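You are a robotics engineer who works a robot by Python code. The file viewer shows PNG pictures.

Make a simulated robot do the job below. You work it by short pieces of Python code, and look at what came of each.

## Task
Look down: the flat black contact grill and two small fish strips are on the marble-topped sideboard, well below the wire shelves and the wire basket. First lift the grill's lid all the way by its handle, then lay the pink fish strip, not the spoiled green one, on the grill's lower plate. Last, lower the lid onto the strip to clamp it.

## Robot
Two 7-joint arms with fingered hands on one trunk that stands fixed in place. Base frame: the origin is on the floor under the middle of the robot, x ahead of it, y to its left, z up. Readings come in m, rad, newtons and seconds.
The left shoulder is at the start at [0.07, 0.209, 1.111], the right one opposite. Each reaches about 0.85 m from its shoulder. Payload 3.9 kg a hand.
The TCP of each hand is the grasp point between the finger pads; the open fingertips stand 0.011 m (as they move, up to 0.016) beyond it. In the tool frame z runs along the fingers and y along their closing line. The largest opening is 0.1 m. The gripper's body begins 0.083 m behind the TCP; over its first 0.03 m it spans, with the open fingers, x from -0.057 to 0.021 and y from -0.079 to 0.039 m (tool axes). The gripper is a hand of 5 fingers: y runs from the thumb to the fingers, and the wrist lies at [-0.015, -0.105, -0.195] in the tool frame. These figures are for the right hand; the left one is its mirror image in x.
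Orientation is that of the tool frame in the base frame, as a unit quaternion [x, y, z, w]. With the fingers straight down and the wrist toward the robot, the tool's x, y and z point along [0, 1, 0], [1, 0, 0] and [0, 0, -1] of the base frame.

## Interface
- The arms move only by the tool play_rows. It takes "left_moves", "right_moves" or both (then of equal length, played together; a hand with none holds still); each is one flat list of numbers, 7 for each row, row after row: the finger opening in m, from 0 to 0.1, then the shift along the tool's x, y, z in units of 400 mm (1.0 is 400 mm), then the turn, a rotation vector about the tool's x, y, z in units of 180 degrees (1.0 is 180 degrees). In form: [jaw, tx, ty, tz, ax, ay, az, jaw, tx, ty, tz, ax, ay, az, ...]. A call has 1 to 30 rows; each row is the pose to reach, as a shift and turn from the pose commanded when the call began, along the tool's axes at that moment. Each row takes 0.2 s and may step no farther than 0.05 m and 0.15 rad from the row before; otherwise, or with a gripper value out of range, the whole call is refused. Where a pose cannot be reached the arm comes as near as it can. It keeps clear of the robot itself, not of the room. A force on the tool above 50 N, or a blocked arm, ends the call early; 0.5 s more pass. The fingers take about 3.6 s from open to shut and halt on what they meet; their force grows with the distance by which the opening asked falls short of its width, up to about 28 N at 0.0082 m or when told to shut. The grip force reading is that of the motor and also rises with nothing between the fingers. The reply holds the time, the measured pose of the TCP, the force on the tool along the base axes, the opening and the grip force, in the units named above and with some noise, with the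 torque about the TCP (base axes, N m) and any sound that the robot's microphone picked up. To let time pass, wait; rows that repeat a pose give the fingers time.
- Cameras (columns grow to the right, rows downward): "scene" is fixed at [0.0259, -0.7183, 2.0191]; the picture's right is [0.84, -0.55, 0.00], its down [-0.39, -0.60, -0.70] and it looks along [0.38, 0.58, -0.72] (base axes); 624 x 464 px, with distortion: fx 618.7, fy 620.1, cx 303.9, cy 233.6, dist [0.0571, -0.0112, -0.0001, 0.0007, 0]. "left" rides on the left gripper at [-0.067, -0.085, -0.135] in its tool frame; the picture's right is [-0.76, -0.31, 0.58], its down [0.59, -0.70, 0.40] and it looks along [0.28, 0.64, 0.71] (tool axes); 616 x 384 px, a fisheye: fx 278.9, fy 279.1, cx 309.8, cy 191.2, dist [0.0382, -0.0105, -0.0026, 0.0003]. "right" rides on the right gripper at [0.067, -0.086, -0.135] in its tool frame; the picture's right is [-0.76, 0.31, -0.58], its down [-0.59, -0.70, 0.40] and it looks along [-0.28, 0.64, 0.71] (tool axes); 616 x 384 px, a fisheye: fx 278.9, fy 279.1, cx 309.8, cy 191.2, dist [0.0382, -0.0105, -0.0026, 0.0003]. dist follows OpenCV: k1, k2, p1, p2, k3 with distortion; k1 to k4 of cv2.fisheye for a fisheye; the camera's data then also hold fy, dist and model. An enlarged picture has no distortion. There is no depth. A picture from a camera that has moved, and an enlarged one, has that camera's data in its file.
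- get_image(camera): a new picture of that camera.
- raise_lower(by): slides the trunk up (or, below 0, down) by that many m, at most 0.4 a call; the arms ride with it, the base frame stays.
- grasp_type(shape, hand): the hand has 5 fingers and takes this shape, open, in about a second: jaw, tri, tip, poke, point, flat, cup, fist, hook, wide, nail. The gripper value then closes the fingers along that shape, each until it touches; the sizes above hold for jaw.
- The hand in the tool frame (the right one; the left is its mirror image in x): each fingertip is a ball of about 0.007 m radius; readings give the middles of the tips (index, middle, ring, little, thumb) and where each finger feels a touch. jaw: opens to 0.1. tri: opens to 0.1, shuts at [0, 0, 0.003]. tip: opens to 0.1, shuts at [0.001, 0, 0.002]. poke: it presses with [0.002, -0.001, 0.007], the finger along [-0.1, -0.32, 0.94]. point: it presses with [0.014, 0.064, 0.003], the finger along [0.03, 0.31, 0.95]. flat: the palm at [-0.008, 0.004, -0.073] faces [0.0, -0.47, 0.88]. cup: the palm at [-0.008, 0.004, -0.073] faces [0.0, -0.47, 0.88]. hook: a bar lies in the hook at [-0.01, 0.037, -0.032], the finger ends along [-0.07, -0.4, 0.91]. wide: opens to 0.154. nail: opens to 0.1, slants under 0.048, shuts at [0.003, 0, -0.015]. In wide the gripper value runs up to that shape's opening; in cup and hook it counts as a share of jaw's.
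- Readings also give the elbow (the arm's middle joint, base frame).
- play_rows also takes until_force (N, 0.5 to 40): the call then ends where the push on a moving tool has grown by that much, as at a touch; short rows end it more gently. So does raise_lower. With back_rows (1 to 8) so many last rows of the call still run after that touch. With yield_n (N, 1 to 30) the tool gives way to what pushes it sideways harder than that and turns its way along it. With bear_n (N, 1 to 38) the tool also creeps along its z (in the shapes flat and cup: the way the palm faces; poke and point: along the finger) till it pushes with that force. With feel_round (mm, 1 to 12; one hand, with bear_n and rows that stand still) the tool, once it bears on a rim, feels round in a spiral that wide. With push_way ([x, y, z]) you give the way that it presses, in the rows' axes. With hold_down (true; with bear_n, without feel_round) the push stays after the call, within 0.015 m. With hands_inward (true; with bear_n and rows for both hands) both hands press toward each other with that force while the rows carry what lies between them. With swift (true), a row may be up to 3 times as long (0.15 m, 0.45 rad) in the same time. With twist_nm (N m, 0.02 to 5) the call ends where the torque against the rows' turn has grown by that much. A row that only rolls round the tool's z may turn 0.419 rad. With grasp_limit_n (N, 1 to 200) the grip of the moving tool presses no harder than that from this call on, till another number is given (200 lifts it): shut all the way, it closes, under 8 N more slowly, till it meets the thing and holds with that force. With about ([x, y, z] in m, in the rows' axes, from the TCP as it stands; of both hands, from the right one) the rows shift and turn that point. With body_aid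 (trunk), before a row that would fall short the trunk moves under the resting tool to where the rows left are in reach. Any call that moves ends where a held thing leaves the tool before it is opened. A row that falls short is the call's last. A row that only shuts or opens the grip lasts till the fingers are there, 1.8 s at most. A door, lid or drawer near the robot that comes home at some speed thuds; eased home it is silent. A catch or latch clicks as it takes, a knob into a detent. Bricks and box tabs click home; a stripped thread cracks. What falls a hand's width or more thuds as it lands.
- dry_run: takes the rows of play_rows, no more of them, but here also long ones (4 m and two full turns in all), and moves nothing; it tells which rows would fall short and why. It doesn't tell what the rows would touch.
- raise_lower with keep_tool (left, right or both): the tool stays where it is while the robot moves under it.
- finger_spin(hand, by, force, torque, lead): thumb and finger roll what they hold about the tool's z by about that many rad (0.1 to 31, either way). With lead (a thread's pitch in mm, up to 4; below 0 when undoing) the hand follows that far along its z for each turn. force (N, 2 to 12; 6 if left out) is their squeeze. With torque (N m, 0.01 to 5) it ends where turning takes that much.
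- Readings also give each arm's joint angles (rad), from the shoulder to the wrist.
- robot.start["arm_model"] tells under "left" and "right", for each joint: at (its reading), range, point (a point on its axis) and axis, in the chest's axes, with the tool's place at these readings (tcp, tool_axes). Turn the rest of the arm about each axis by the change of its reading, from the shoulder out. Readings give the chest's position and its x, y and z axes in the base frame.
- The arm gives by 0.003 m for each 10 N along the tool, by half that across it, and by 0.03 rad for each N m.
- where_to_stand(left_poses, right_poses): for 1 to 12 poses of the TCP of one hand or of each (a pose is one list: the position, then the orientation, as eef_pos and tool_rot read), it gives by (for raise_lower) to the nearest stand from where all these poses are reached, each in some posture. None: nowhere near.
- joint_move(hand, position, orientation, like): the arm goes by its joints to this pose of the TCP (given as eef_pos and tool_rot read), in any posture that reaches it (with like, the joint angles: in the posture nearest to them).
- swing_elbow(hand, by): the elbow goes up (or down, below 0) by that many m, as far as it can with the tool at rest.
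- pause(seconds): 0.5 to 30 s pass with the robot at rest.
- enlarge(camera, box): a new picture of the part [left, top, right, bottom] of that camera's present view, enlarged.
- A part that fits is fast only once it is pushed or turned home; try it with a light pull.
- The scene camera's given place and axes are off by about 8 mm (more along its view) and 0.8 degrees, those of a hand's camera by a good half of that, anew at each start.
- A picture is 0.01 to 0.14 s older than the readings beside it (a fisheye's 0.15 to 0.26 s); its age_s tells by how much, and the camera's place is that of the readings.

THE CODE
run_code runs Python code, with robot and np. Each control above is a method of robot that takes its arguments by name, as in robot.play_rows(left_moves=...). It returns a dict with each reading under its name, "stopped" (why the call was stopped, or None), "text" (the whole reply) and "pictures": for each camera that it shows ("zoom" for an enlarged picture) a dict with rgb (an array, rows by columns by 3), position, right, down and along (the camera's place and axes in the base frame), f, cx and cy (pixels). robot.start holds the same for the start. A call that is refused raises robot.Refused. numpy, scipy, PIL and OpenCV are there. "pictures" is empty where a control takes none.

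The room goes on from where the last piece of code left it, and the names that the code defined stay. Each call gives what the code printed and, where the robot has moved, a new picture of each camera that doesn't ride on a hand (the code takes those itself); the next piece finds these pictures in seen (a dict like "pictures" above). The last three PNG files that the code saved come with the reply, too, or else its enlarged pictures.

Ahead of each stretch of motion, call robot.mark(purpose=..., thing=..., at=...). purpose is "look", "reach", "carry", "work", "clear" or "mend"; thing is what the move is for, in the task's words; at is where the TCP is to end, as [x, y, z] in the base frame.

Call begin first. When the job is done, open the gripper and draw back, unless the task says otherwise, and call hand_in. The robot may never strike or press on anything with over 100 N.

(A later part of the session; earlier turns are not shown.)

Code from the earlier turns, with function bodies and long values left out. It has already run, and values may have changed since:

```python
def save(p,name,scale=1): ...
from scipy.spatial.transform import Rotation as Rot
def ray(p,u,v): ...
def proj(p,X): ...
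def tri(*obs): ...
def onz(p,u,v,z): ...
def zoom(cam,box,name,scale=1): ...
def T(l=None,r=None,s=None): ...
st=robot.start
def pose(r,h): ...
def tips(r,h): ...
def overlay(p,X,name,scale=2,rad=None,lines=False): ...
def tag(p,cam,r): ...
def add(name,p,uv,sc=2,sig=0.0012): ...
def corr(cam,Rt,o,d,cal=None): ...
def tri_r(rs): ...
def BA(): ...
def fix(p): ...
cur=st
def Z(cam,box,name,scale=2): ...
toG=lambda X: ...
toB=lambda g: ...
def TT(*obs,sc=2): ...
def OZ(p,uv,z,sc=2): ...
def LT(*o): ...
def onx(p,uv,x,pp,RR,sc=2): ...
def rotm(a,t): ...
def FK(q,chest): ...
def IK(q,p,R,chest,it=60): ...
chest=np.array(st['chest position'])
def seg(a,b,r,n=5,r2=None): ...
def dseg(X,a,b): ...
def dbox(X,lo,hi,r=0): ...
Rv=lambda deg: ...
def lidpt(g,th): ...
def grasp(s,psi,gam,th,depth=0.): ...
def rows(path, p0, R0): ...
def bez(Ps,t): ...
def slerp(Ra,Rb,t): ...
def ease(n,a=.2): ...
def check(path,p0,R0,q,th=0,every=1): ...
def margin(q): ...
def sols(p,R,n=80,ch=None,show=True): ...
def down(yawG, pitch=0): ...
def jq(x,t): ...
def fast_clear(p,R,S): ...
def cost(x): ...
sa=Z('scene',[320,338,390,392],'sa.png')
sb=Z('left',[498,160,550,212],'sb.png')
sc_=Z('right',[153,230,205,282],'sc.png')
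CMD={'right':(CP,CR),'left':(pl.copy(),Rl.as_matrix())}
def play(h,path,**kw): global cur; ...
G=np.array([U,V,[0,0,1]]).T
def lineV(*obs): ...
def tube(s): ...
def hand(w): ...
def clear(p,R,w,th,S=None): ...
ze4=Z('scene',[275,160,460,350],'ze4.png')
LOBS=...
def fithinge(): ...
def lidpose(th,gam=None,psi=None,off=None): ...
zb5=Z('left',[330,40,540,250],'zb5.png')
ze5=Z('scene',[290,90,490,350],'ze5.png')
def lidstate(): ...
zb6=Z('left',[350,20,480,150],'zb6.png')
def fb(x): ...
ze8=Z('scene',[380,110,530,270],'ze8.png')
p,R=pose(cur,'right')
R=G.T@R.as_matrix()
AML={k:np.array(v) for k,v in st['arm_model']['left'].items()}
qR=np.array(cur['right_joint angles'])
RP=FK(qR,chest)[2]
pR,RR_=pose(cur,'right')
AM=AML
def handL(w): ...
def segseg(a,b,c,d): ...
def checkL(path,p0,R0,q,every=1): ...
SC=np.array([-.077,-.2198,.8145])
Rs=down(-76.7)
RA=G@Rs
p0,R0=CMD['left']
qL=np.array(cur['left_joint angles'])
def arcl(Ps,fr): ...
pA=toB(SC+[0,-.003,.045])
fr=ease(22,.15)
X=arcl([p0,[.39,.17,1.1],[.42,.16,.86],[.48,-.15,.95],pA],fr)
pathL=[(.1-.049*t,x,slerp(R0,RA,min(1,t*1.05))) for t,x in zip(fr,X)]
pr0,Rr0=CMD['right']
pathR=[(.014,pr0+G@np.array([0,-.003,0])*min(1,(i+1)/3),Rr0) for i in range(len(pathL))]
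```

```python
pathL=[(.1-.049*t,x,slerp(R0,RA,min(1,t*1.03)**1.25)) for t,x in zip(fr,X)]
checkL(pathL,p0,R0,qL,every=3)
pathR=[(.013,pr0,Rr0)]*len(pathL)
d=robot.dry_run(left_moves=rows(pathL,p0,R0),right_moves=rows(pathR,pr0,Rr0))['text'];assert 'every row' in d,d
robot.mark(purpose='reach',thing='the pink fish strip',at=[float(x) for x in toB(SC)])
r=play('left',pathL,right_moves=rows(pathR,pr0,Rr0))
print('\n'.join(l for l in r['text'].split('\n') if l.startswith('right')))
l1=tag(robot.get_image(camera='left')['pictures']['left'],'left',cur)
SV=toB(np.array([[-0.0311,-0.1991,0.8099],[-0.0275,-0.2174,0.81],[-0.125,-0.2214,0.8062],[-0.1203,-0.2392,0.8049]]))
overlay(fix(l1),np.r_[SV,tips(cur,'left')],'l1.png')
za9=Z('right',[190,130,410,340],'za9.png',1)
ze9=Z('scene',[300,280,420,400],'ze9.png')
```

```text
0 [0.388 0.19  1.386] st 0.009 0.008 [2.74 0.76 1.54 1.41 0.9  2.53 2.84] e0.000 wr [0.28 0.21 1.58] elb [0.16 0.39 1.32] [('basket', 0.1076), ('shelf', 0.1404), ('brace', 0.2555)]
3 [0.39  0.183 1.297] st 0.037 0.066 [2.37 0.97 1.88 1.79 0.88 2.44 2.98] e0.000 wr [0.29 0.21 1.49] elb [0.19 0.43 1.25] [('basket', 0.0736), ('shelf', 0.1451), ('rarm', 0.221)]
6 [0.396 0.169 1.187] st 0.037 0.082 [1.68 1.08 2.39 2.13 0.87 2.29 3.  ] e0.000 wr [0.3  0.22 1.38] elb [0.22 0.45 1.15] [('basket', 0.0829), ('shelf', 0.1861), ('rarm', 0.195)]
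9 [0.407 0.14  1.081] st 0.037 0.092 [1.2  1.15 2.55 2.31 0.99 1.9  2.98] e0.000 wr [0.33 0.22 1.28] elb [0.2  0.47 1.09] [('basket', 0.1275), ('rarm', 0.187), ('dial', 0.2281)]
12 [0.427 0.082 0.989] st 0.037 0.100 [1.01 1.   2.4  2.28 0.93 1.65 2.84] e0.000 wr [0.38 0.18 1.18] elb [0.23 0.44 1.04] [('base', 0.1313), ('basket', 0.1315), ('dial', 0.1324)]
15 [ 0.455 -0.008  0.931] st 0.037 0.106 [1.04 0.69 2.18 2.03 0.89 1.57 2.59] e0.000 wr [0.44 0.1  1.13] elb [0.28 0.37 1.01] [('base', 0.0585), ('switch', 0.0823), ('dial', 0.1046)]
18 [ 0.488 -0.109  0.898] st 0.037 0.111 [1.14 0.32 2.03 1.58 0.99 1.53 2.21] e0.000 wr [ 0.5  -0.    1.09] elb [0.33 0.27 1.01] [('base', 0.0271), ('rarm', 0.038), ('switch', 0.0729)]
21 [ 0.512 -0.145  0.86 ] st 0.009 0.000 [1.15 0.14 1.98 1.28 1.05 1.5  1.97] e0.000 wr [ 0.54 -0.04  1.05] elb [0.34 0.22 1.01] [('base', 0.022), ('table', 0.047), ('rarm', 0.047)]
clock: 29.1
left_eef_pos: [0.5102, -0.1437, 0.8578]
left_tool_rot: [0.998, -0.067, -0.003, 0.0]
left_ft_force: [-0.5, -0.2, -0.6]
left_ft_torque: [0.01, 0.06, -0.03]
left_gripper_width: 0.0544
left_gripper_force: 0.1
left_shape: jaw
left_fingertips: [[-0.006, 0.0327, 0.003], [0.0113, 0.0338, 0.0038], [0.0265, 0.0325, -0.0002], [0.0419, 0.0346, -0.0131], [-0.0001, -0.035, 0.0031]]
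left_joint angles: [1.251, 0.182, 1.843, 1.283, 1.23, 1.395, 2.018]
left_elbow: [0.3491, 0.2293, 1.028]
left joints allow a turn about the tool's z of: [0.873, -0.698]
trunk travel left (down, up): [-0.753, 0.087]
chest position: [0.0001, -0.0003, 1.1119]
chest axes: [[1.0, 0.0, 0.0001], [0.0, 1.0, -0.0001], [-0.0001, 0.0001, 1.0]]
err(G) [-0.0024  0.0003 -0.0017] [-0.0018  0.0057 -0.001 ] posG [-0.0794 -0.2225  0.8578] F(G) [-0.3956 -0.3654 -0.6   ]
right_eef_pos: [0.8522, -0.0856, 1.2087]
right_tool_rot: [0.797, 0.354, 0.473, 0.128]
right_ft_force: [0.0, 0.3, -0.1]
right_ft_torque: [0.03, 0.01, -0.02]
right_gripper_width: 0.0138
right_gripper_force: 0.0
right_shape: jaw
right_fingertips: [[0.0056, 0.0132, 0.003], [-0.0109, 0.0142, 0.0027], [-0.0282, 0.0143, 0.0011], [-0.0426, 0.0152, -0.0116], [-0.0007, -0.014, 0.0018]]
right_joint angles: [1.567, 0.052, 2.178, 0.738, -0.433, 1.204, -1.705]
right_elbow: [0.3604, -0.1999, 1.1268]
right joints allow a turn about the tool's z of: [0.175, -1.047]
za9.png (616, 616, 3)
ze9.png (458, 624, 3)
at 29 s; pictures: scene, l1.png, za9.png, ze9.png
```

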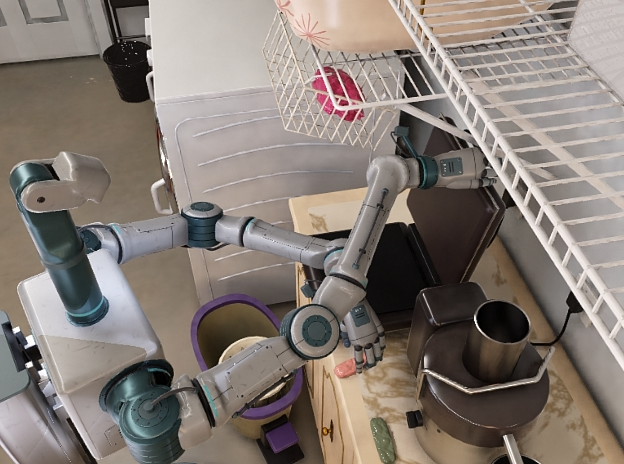

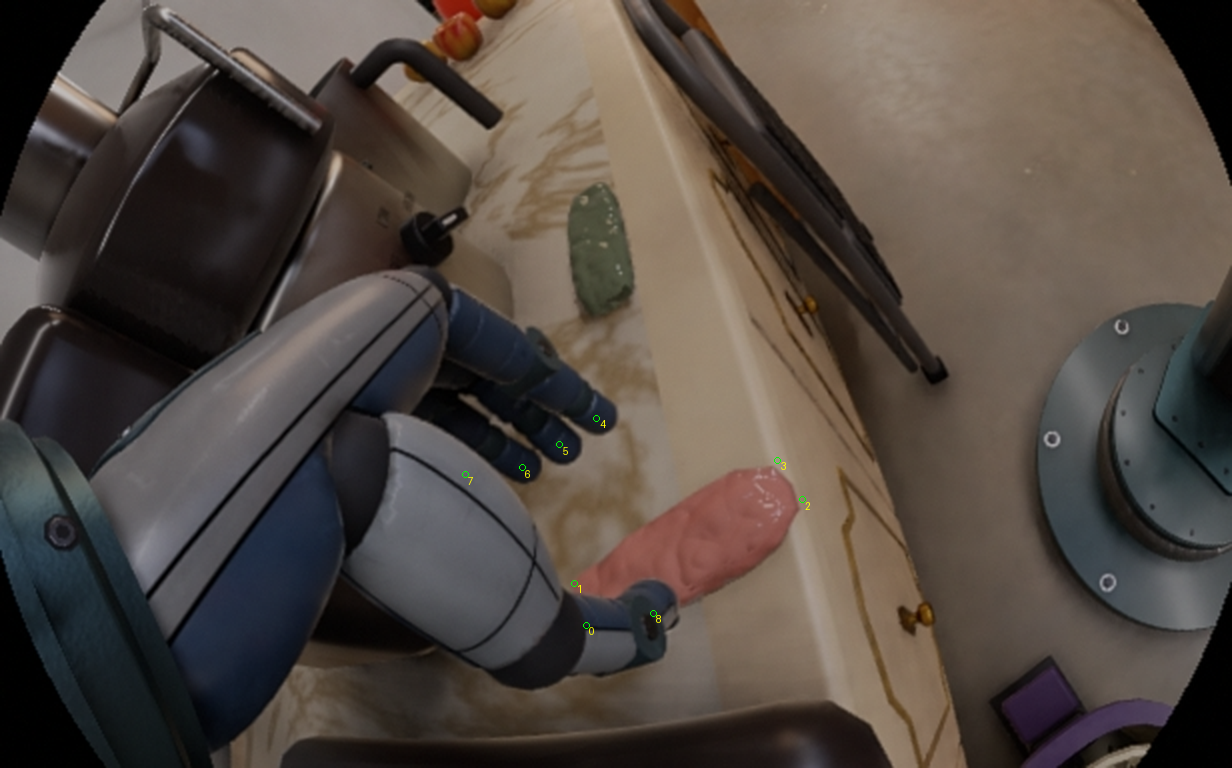

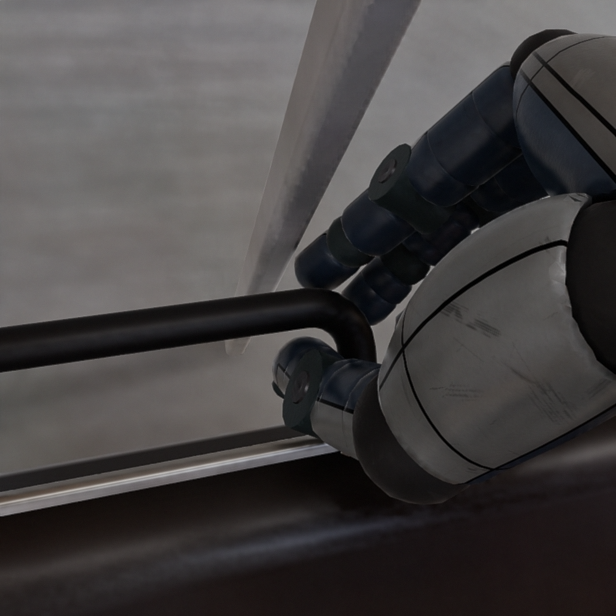

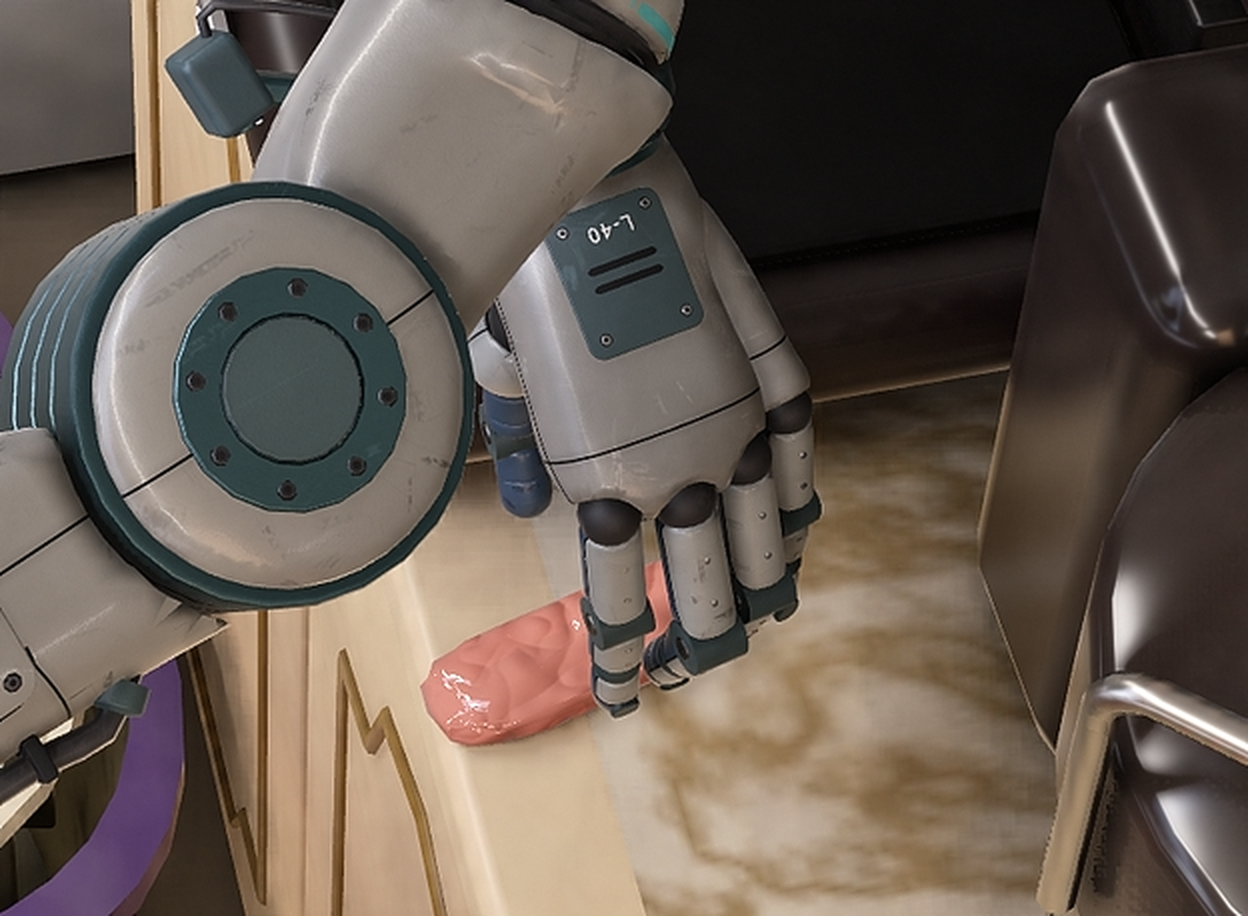

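```python
zl2=Z('left',[270,190,430,340],'zl2.png')
SC=np.array([-.0765,-.2195,.8145])
path=[(.05,toB([SC[0],SC[1],z]),RA) for z in (.845,.83,.82,.814,.808)]
r=play('left',path,until_force=2.5)
zl3=Z('left',[240,170,410,330],'zl3.png')
ze10=Z('scene',[320,310,410,400],'ze10.png')
```

```text
zl2.png (616, 616, 3)
clock: 31.9
left_eef_pos: [0.512, -0.1417, 0.8117]
left_tool_rot: [0.998, -0.067, -0.003, -0.002]
left_ft_force: [-0.1, 0.4, 1.0]
left_ft_torque: [-0.01, -0.01, 0.04]
left_gripper_width: 0.0407
left_gripper_force: 8.7
left_shape: jaw
left_fingertips: [[-0.0056, 0.0291, 0.004], [0.0109, 0.0293, 0.0028], [0.0265, 0.0325, -0.0002], [0.0419, 0.0347, -0.013], [-0.001, -0.0226, 0.0012]]
left_joint angles: [1.182, 0.175, 1.819, 1.239, 1.225, 1.326, 1.979]
left_elbow: [0.3393, 0.2329, 1.0091]
left joints allow a turn about the tool's z of: [0.698, -0.698]
trunk travel left (down, up): [-0.753, 0.087]
chest position: [0.0, -0.0004, 1.1119]
chest axes: [[1.0, 0.0, 0.0001], [0.0, 1.0, 0.0], [-0.0001, 0.0, 1.0]]
stopped in row 5 (left hand): the force on the tool changed by as much as was asked; the commanded pose now lies on the row's line, as far along as the tool got
err(G) [-0.0019 -0.0005  0.0037] [ 0.0021  0.0069 -0.001 ] posG [-0.0784 -0.22    0.8117] F(G) [-0.2363  0.3379  1.    ]
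zl3.png (616, 616, 3)
ze10.png (458, 624, 3)
at 32 s; pictures: scene, zl2.png, zl3.png, ze10.png
```

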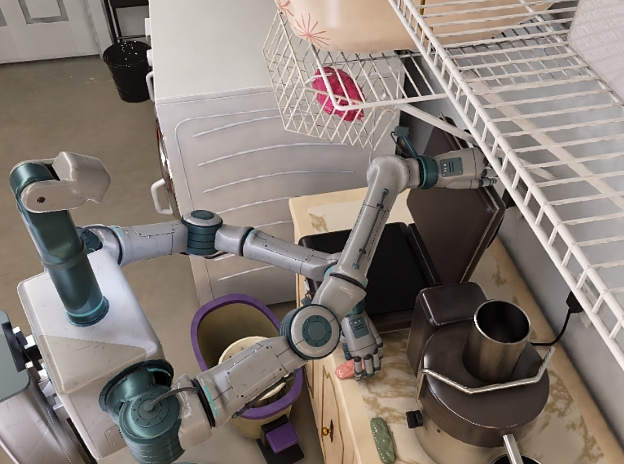

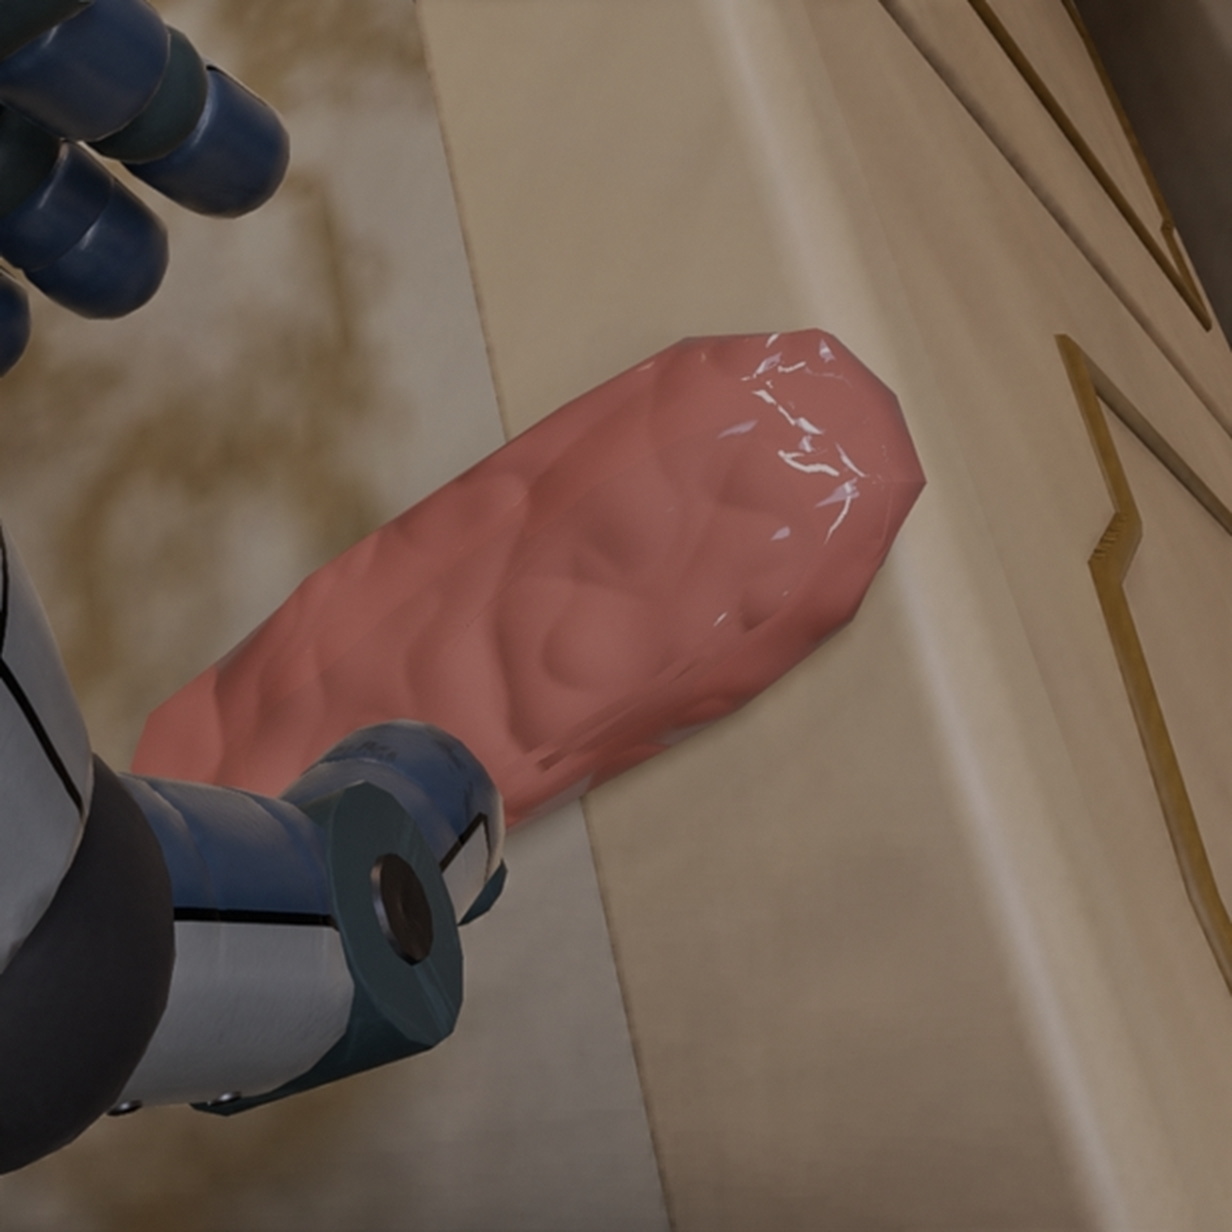

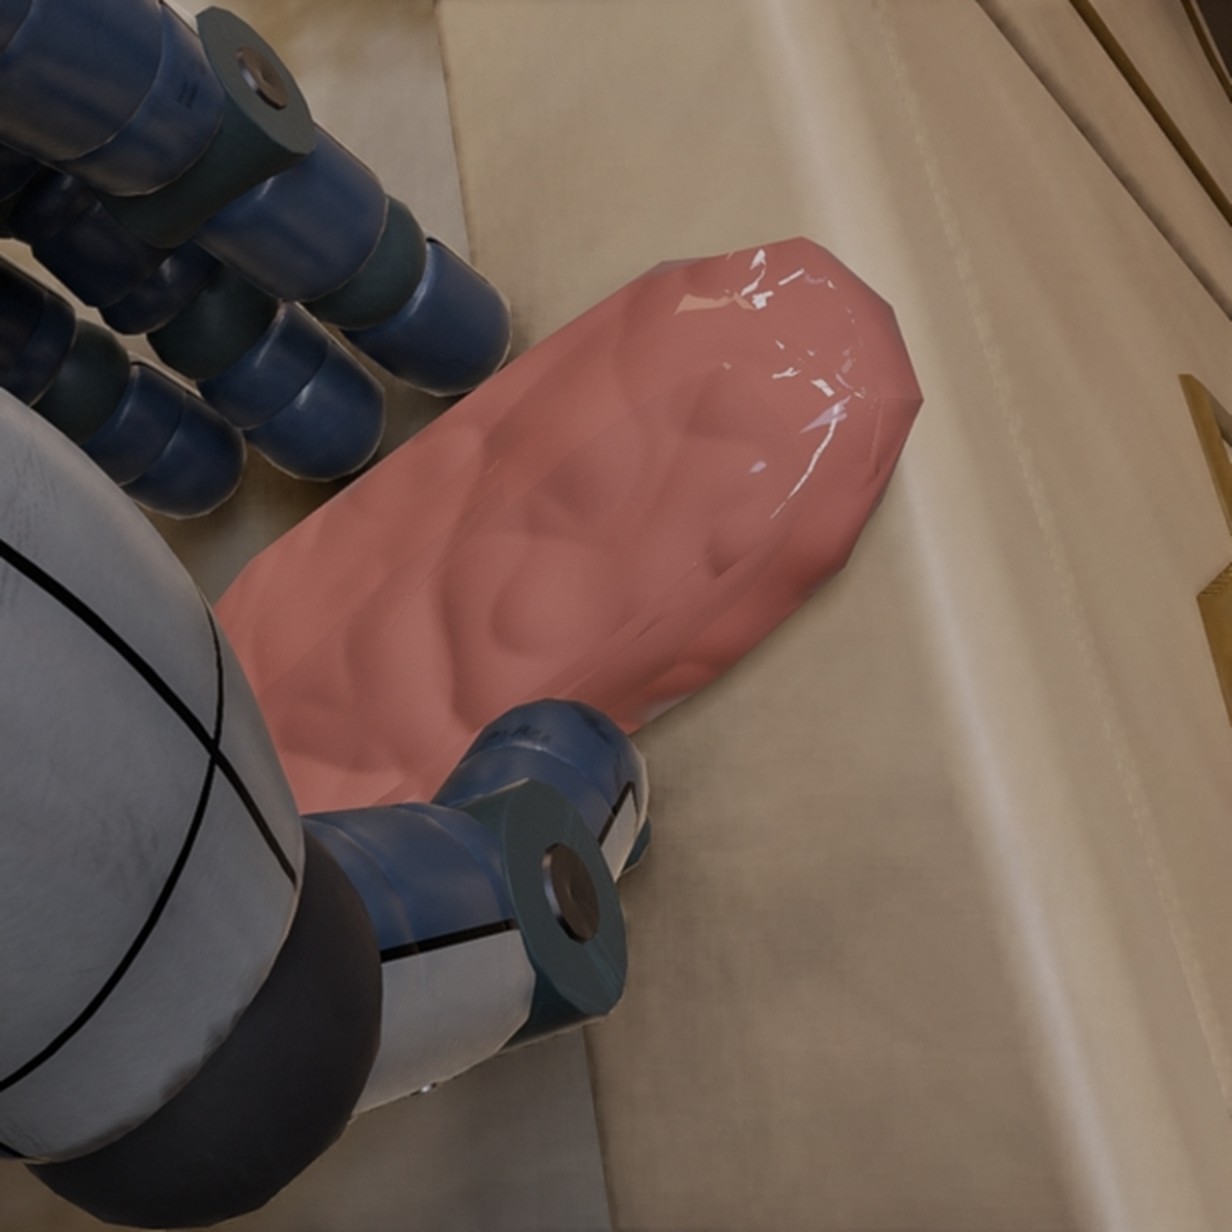

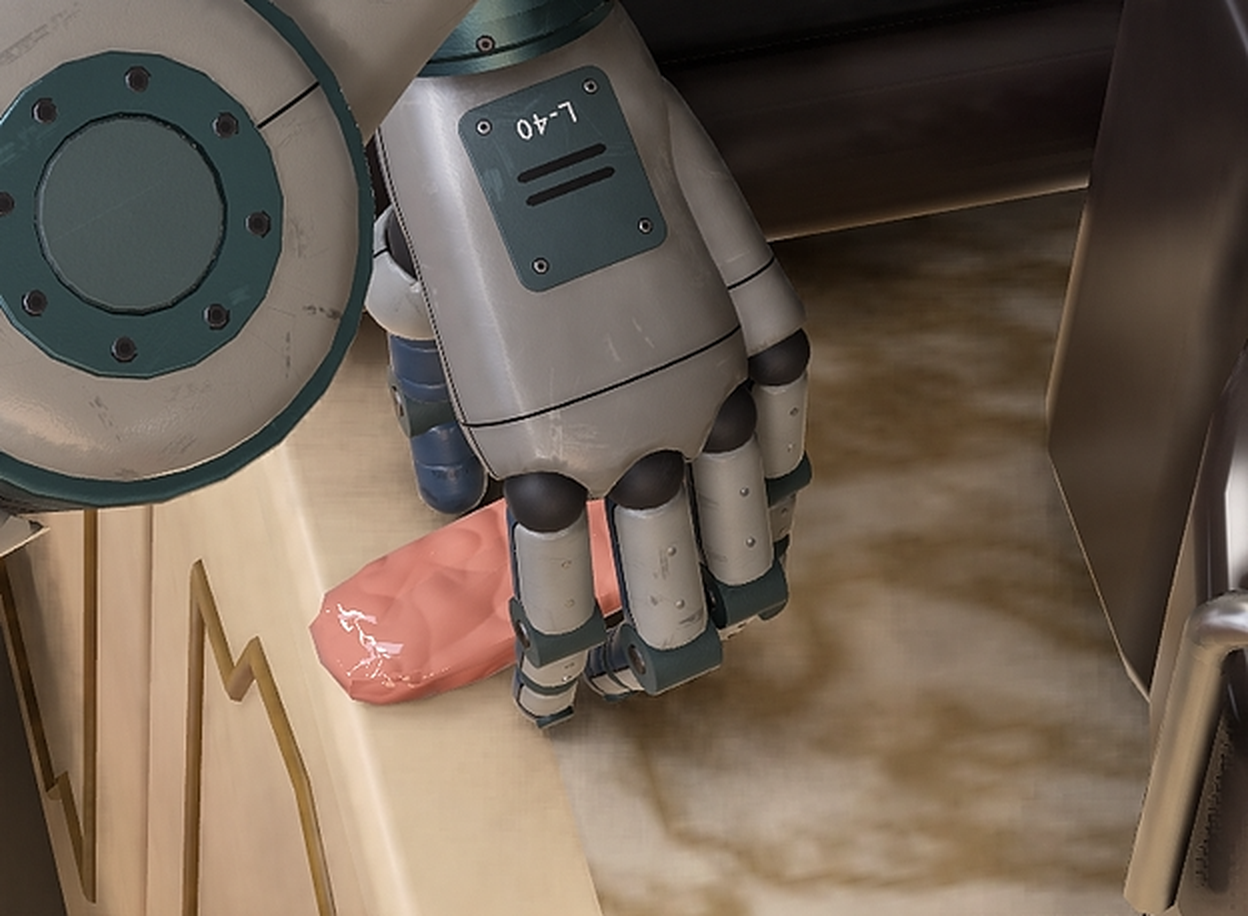

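```python
p0,R0=CMD['left']
r=play('left',[(0,p0,R0)],grasp_limit_n=6)
zl4=Z('left',[240,170,410,330],'zl4.png')
```

```text
clock: 34.2
left_eef_pos: [0.512, -0.1427, 0.8131]
left_tool_rot: [0.998, -0.067, -0.003, -0.001]
left_ft_force: [-0.7, 0.3, 1.1]
left_mean force: [0.11, 0.08, 0.91]
left_ft_torque: [-0.03, -0.02, -0.04]
left_gripper_width: 0.032
left_gripper_force: 6.1
left_shape: jaw
left_fingertips: [[-0.0064, 0.0351, 0.0036], [0.0108, 0.0166, 0.0036], [0.0285, 0.0208, 0.0003], [0.0426, 0.0243, -0.0112], [-0.0008, -0.0193, 0.0023]]
left_touch: [-, [0.009, 0.0145, 0.0058], -, -, [-0.0017, -0.0135, 0.0026]]
left_joint angles: [1.182, 0.176, 1.819, 1.241, 1.225, 1.326, 1.979]
left_elbow: [0.3393, 0.2329, 1.0091]
left joints allow a turn about the tool's z of: [0.698, -0.698]
trunk travel left (down, up): [-0.753, 0.087]
chest position: [-0.0002, -0.0004, 1.1119]
chest axes: [[1.0, 0.0, 0.0003], [0.0, 1.0, 0.0], [-0.0003, 0.0, 1.0]]
err(G) [ 0.0004 -0.0009  0.0014] [-0.0019 -0.0006  0.    ] posG [-0.0781 -0.2209  0.8131] F(G) [-0.761   0.0302  1.1   ]
zl4.png (616, 616, 3)
at 34 s; pictures: scene, zl4.png
```

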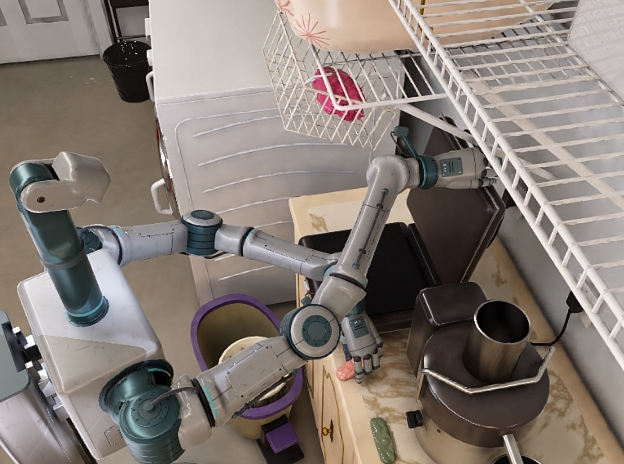

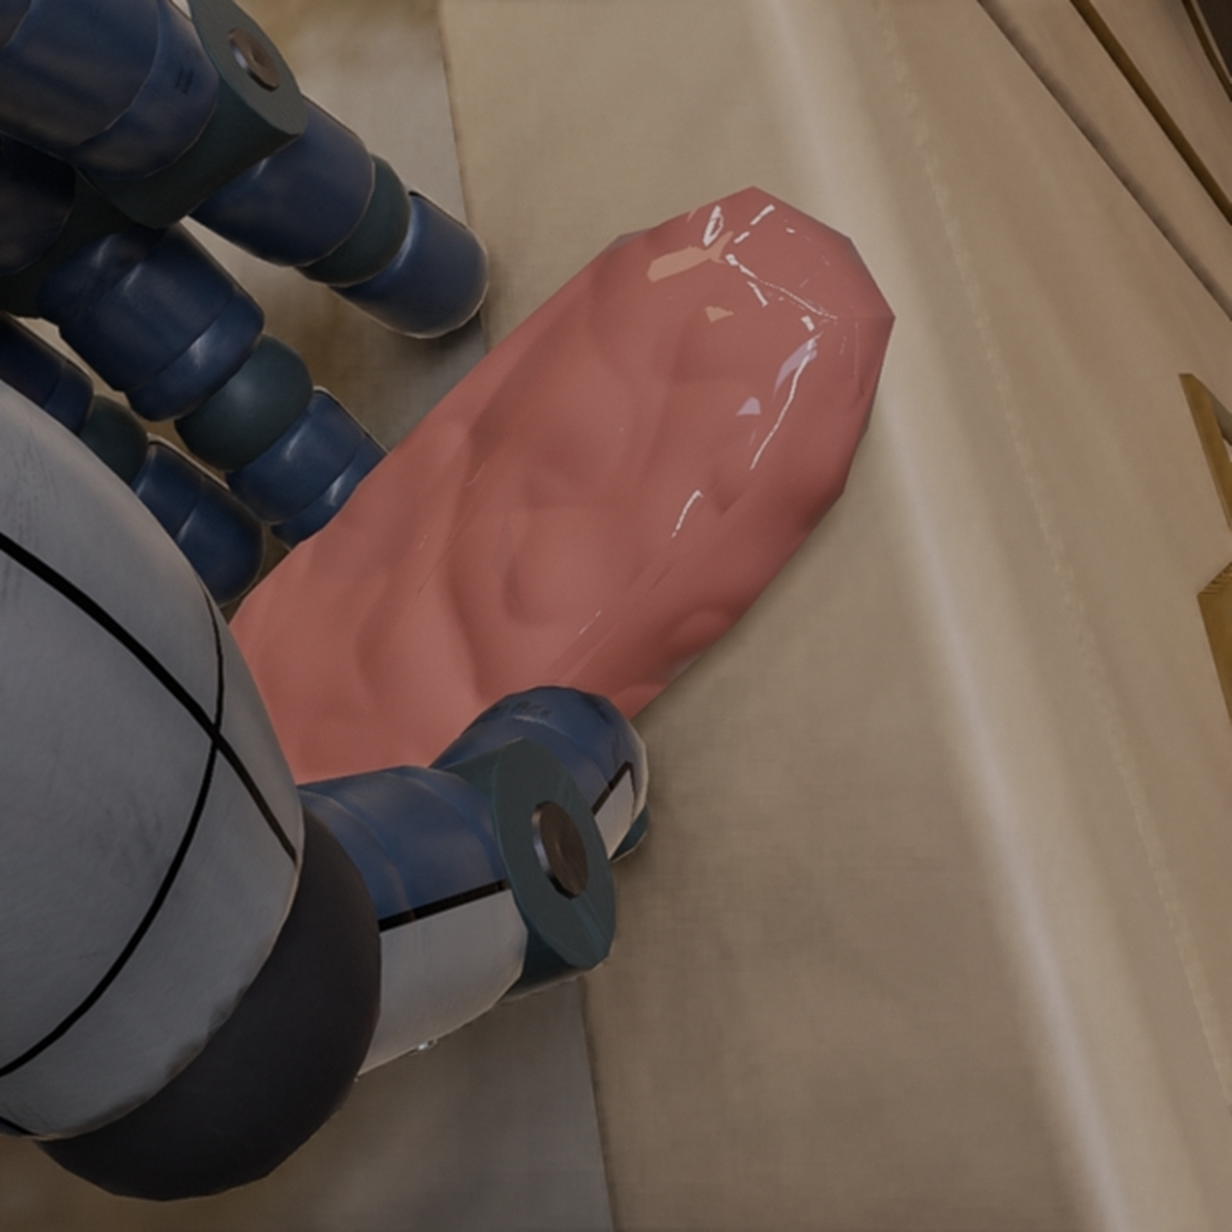

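```python
PL=np.array([.008,0,.879])
robot.mark(purpose='carry',thing="the pink fish strip to the grill's lower plate",at=[float(x) for x in toB(PL)])
p0,R0=CMD['left']
r=play('left',[(0,p0+[0,0,dz],R0) for dz in (.0015,.003,.005,.009,.016)])
zl5=Z('left',[240,170,410,330],'zl5.png')
ze11=Z('scene',[320,310,410,400],'ze11.png')
```

```text
clock: 35.7
left_eef_pos: [0.5133, -0.142, 0.8306]
left_tool_rot: [0.998, -0.067, -0.003, -0.002]
left_ft_force: [-0.4, 0.4, 0.1]
left_ft_torque: [0.0, 0.01, -0.01]
left_gripper_width: 0.0302
left_gripper_force: 6.1
left_shape: jaw
left_fingertips: [[-0.0064, 0.033, 0.004], [0.0104, 0.0167, 0.0046], [0.0285, 0.0208, 0.0003], [0.042, 0.0215, -0.0106], [-0.0008, -0.0193, 0.0023]]
left_touch: [-, [0.01, 0.0121, 0.0037], -, -, [-0.0004, -0.0127, 0.0019]]
left_joint angles: [1.208, 0.182, 1.826, 1.257, 1.23, 1.351, 1.991]
left_elbow: [0.3442, 0.2327, 1.0166]
left joints allow a turn about the tool's z of: [0.873, -0.698]
trunk travel left (down, up): [-0.753, 0.087]
chest position: [0.0002, -0.0004, 1.1119]
chest axes: [[1.0, 0.0, -0.0001], [0.0, 1.0, 0.0], [0.0001, 0.0, 1.0]]
err(G) [0.0013 0.0002 0.0029] [0. 0. 0.] posG [-0.0771 -0.2198  0.8306] F(G) [-0.5165  0.2308  0.1   ]
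zl5.png (616, 616, 3)
ze11.png (458, 624, 3)
at 36 s; pictures: scene, zl5.png, ze11.png
```

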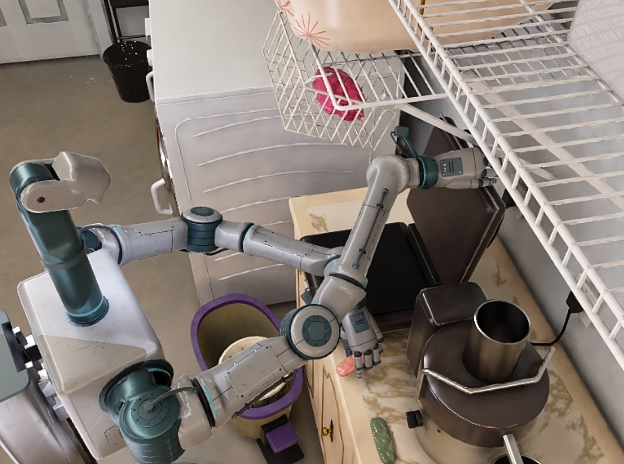

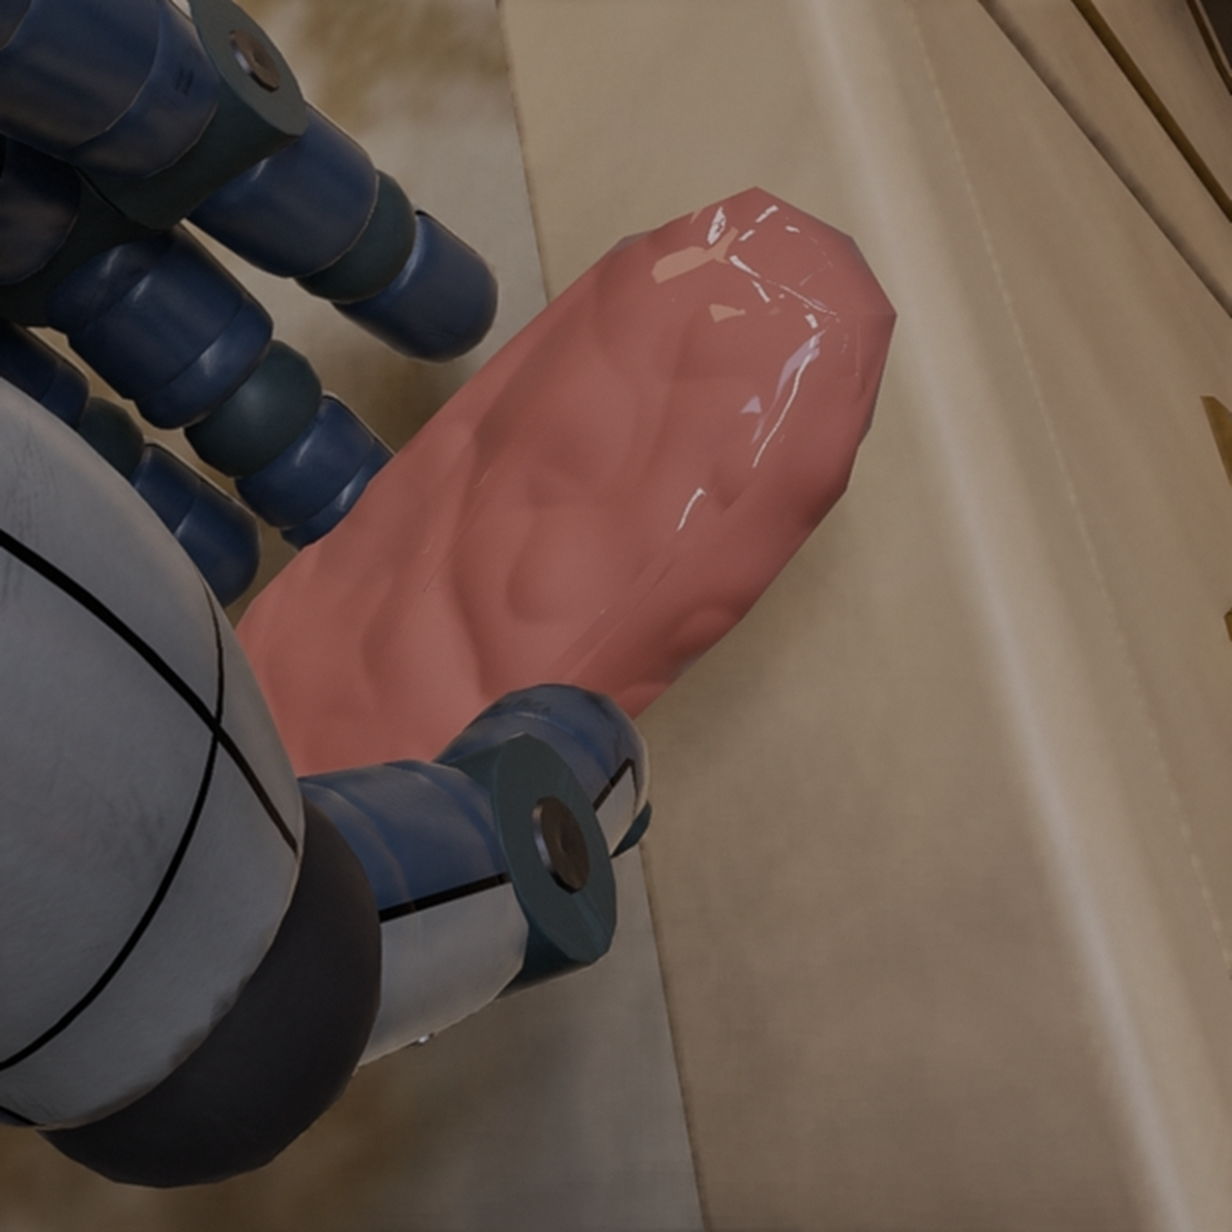

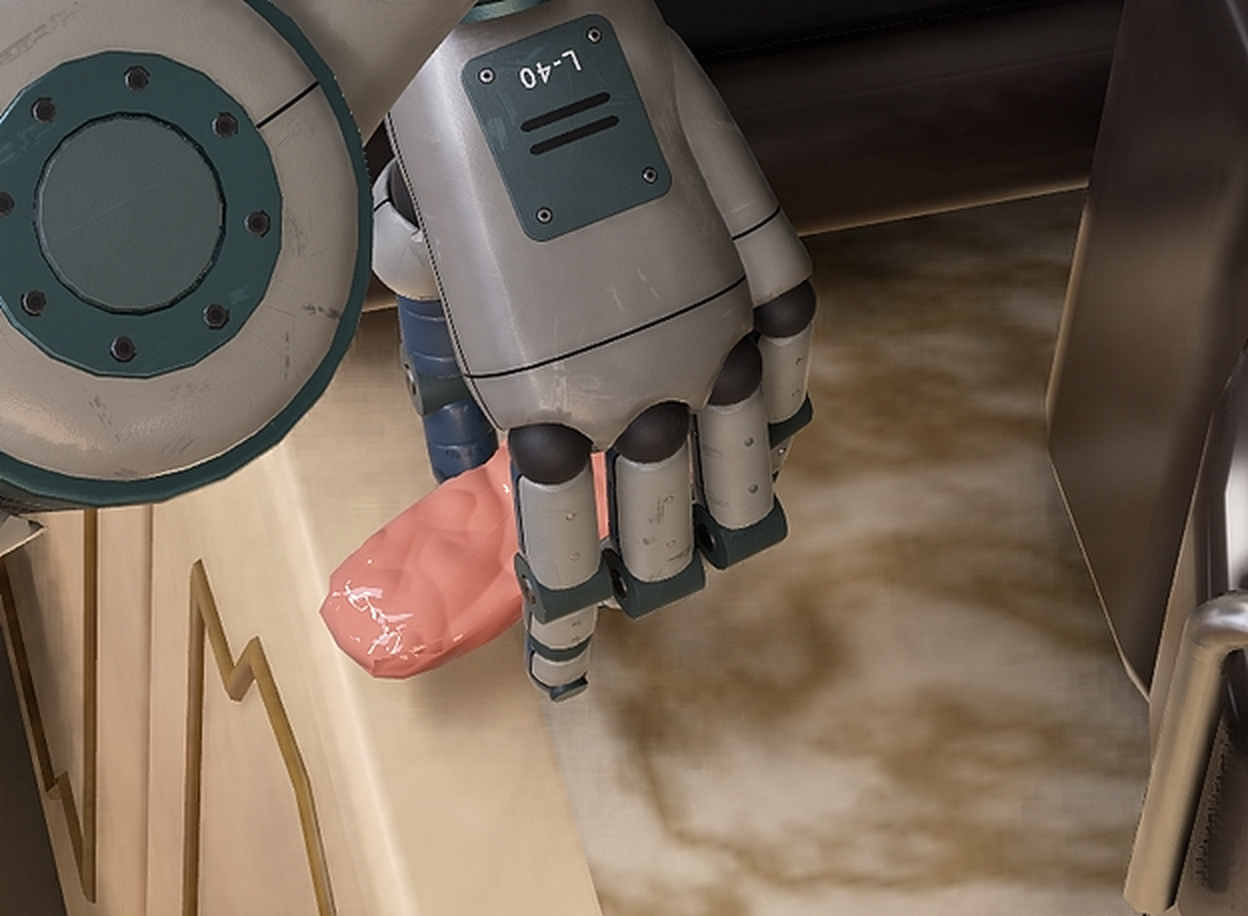

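```python
p0,R0=CMD['left'];RB=G@down(-48)
pB=toB([.004,-.002,.889]);g0=toG(p0)
fr=ease(14,.22)
X=arcl([p0,toB([g0[0],g0[1]-.003,.915]),toB([g0[0],-.215,.898]),toB([-.03,-.06,.912]),pB],fr)
path=[(0,x,slerp(R0,RB,max(0,(t-.2)/.8))) for t,x in zip(fr,X)]
checkL([(.03,*x[1:]) for x in path],p0,R0,np.array(cur['left_joint angles']))
print(toG(np.array(X)))
d=robot.dry_run(left_moves=rows(path,p0,R0))['text'];print(d)
```

```text
0 [ 0.512 -0.142  0.834] st 0.007 0.000 [1.22 0.18 1.83 1.26 1.23 1.36 2.  ] e0.000 wr [ 0.54 -0.04  1.03] elb [0.34 0.23 1.02] [('base', 0.0155), ('table', 0.0216), ('juicer', 0.0614)]
1 [ 0.512 -0.142  0.849] st 0.015 0.000 [1.24 0.18 1.83 1.27 1.23 1.38 2.01] e0.000 wr [ 0.54 -0.04  1.04] elb [0.35 0.23 1.03] [('base', 0.0203), ('table', 0.0363), ('rarm', 0.057)]
2 [ 0.514 -0.14   0.871] st 0.023 0.000 [1.28 0.19 1.85 1.28 1.24 1.41 2.01] e0.000 wr [ 0.54 -0.04  1.07] elb [0.35 0.24 1.04] [('base', 0.0318), ('rarm', 0.039), ('table', 0.0588)]
3 [ 0.523 -0.128  0.891] st 0.024 0.025 [1.31 0.22 1.86 1.29 1.25 1.44 2.02] e0.000 wr [ 0.55 -0.03  1.09] elb [0.35 0.24 1.05] [('rarm', 0.028), ('base', 0.0338), ('juicer', 0.0561)]
4 [ 0.537 -0.11   0.899] st 0.025 0.054 [1.32 0.26 1.88 1.3  1.25 1.45 2.04] e0.000 wr [ 0.56 -0.01  1.09] elb [0.35 0.26 1.05] [('base', 0.0254), ('rarm', 0.033), ('juicer', 0.0499)]
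5 [ 0.553 -0.09   0.901] st 0.025 0.054 [1.32 0.29 1.89 1.29 1.25 1.45 2.05] e0.000 wr [0.57 0.01 1.1 ] elb [0.35 0.27 1.05] [('base', 0.0255), ('rarm', 0.043), ('juicer', 0.0527)]
6 [ 0.569 -0.071  0.903] st 0.025 0.054 [1.32 0.32 1.9  1.27 1.25 1.44 2.06] e0.000 wr [0.58 0.03 1.1 ] elb [0.35 0.27 1.05] [('base', 0.0256), ('rarm', 0.055), ('juicer', 0.0606)]
7 [ 0.585 -0.052  0.903] st 0.025 0.054 [1.32 0.35 1.91 1.25 1.24 1.44 2.06] e0.000 wr [0.59 0.05 1.1 ] elb [0.34 0.28 1.05] [('base', 0.0254), ('rarm', 0.067), ('juicer', 0.072)]
8 [ 0.601 -0.033  0.902] st 0.025 0.054 [1.33 0.37 1.92 1.22 1.24 1.43 2.06] e0.000 wr [0.6  0.07 1.1 ] elb [0.34 0.29 1.05] [('base', 0.0247), ('rarm', 0.08), ('juicer', 0.0856)]
9 [ 0.618 -0.015  0.9  ] st 0.025 0.054 [1.33 0.38 1.93 1.17 1.24 1.42 2.06] e0.000 wr [0.61 0.09 1.1 ] elb [0.34 0.29 1.05] [('base', 0.0232), ('table', 0.0877), ('basket', 0.0884)]
10 [0.635 0.003 0.898] st 0.025 0.054 [1.33 0.39 1.93 1.12 1.24 1.41 2.06] e0.000 wr [0.62 0.11 1.09] elb [0.34 0.29 1.06] [('base', 0.0208), ('table', 0.0853), ('basket', 0.089)]
11 [0.651 0.019 0.894] st 0.023 0.050 [1.33 0.39 1.94 1.06 1.24 1.4  2.05] e0.000 wr [0.63 0.12 1.09] elb [0.34 0.29 1.06] [('base', 0.0173), ('table', 0.0818), ('lid', 0.09)]
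12 [0.662 0.028 0.891] st 0.015 0.032 [1.33 0.38 1.94 1.01 1.24 1.39 2.04] e0.000 wr [0.64 0.13 1.09] elb [0.34 0.29 1.06] [('base', 0.0139), ('table', 0.0784), ('lid', 0.0834)]
13 [0.667 0.032 0.889] st 0.007 0.014 [1.33 0.37 1.94 0.99 1.24 1.38 2.04] e0.000 wr [0.64 0.14 1.08] elb [0.34 0.29 1.06] [('base', 0.012), ('table', 0.0765), ('lid', 0.0803)]
[[-0.0784 -0.2202  0.8343]
 [-0.0784 -0.2203  0.8489]
 [-0.0776 -0.2178  0.8715]
 [-0.0733 -0.2036  0.8908]
 [-0.0663 -0.181   0.8986]
 [-0.0586 -0.1574  0.9015]
 [-0.0505 -0.1338  0.9025]
 [-0.0422 -0.1103  0.9025]
 [-0.0335 -0.0868  0.9018]
 [-0.0245 -0.0636  0.9003]
 [-0.0149 -0.0406  0.8978]
 [-0.0056 -0.0202  0.8943]
 [ 0.0009 -0.0075  0.8909]
 [ 0.004  -0.002   0.889 ]]
every row is in reach
left fingertips at the last pose, as now bent (base frame): [[0.674, -0.001, 0.886], [0.683, 0.021, 0.885], [0.701, 0.023, 0.89], [0.714, 0.027, 0.901], [0.66, 0.05, 0.888]]
at 36 s; pictures: scene
```

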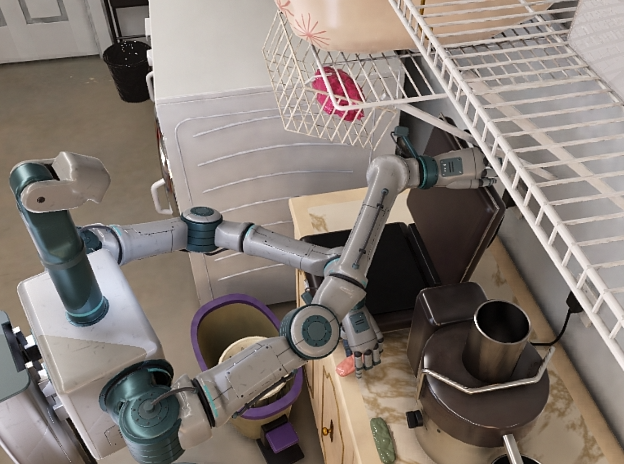

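```python
r=play('left',path)
if not r['stopped']:
    r=play('left',[(0,pB+[0,0,-dz],RB) for dz in (.004,.008,.011,.014,.017)],until_force=2)
l2=tag(robot.get_image(camera='left')['pictures']['left'],'left',cur);save(l2,'l2.png',2)
ze12=Z('scene',[290,205,450,345],'ze12.png')
```

```text
clock: 38.9
left_eef_pos: [0.6678, 0.031, 0.889]
left_tool_rot: [0.983, 0.182, 0.0, 0.003]
left_ft_force: [-0.2, -0.7, -1.0]
left_ft_torque: [-0.01, 0.04, -0.01]
left_gripper_width: 0.0284
left_gripper_force: 5.9
left_shape: jaw
left_fingertips: [[-0.0064, 0.033, 0.004], [0.0104, 0.0167, 0.0046], [0.0285, 0.0208, 0.0003], [0.042, 0.0215, -0.0106], [0.0001, -0.0198, 0.0031]]
left_touch: [-, [0.0104, 0.0109, 0.0034], -, -, [0.0004, -0.0145, 0.0027]]
left_joint angles: [1.34, 0.374, 1.932, 0.983, 1.262, 1.374, 2.035]
left_elbow: [0.347, 0.2896, 1.0613]
left joints allow a turn about the tool's z of: [0.349, -0.524]
trunk travel left (down, up): [-0.753, 0.087]
chest position: [0.0003, -0.0005, 1.1119]
chest axes: [[1.0, 0.0, -0.0002], [0.0, 1.0, 0.0001], [0.0002, -0.0001, 1.0]]
err(G) [ 0.0014 -0.001   0.    ] [-0.0051 -0.0031 -0.0017] posG [ 0.0054 -0.003   0.889 ] F(G) [ 0.0632 -0.7253 -1.    ]
clock: 40.1
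left_eef_pos: [0.6677, 0.0308, 0.883]
left_tool_rot: [0.983, 0.182, 0.001, 0.003]
left_ft_force: [-0.1, -0.5, 0.0]
left_ft_torque: [0.0, 0.0, 0.0]
left_gripper_width: 0.0285
left_gripper_force: 5.8
left_shape: jaw
left_fingertips: [[-0.0064, 0.033, 0.004], [0.0104, 0.0167, 0.0046], [0.0285, 0.0208, 0.0003], [0.042, 0.0215, -0.0106], [0.0001, -0.0198, 0.0031]]
left_touch: [-, [0.0096, 0.0124, 0.0027], -, -, [-0.0004, -0.0136, 0.0026]]
left_joint angles: [1.332, 0.375, 1.93, 0.986, 1.262, 1.363, 2.035]
left_elbow: [0.3422, 0.289, 1.0573]
left joints allow a turn about the tool's z of: [0.349, -0.524]
trunk travel left (down, up): [-0.753, 0.087]
chest position: [0.0001, -0.0004, 1.1119]
chest axes: [[1.0, 0.0, 0.0], [0.0, 1.0, 0.0], [0.0, 0.0, 1.0]]
stopped in row 3 (left hand): the force on the tool changed by as much as was asked; the commanded pose now lies on the row's line, as far along as the tool got
err(G) [ 0.0014 -0.0013  0.011 ] [-0.0041 -0.0048 -0.0017] posG [ 0.0054 -0.0033  0.883 ] F(G) [ 0.0852 -0.5027  0.    ]
ze12.png (458, 624, 3)
at 40 s; pictures: scene, l2.png, ze12.png
```

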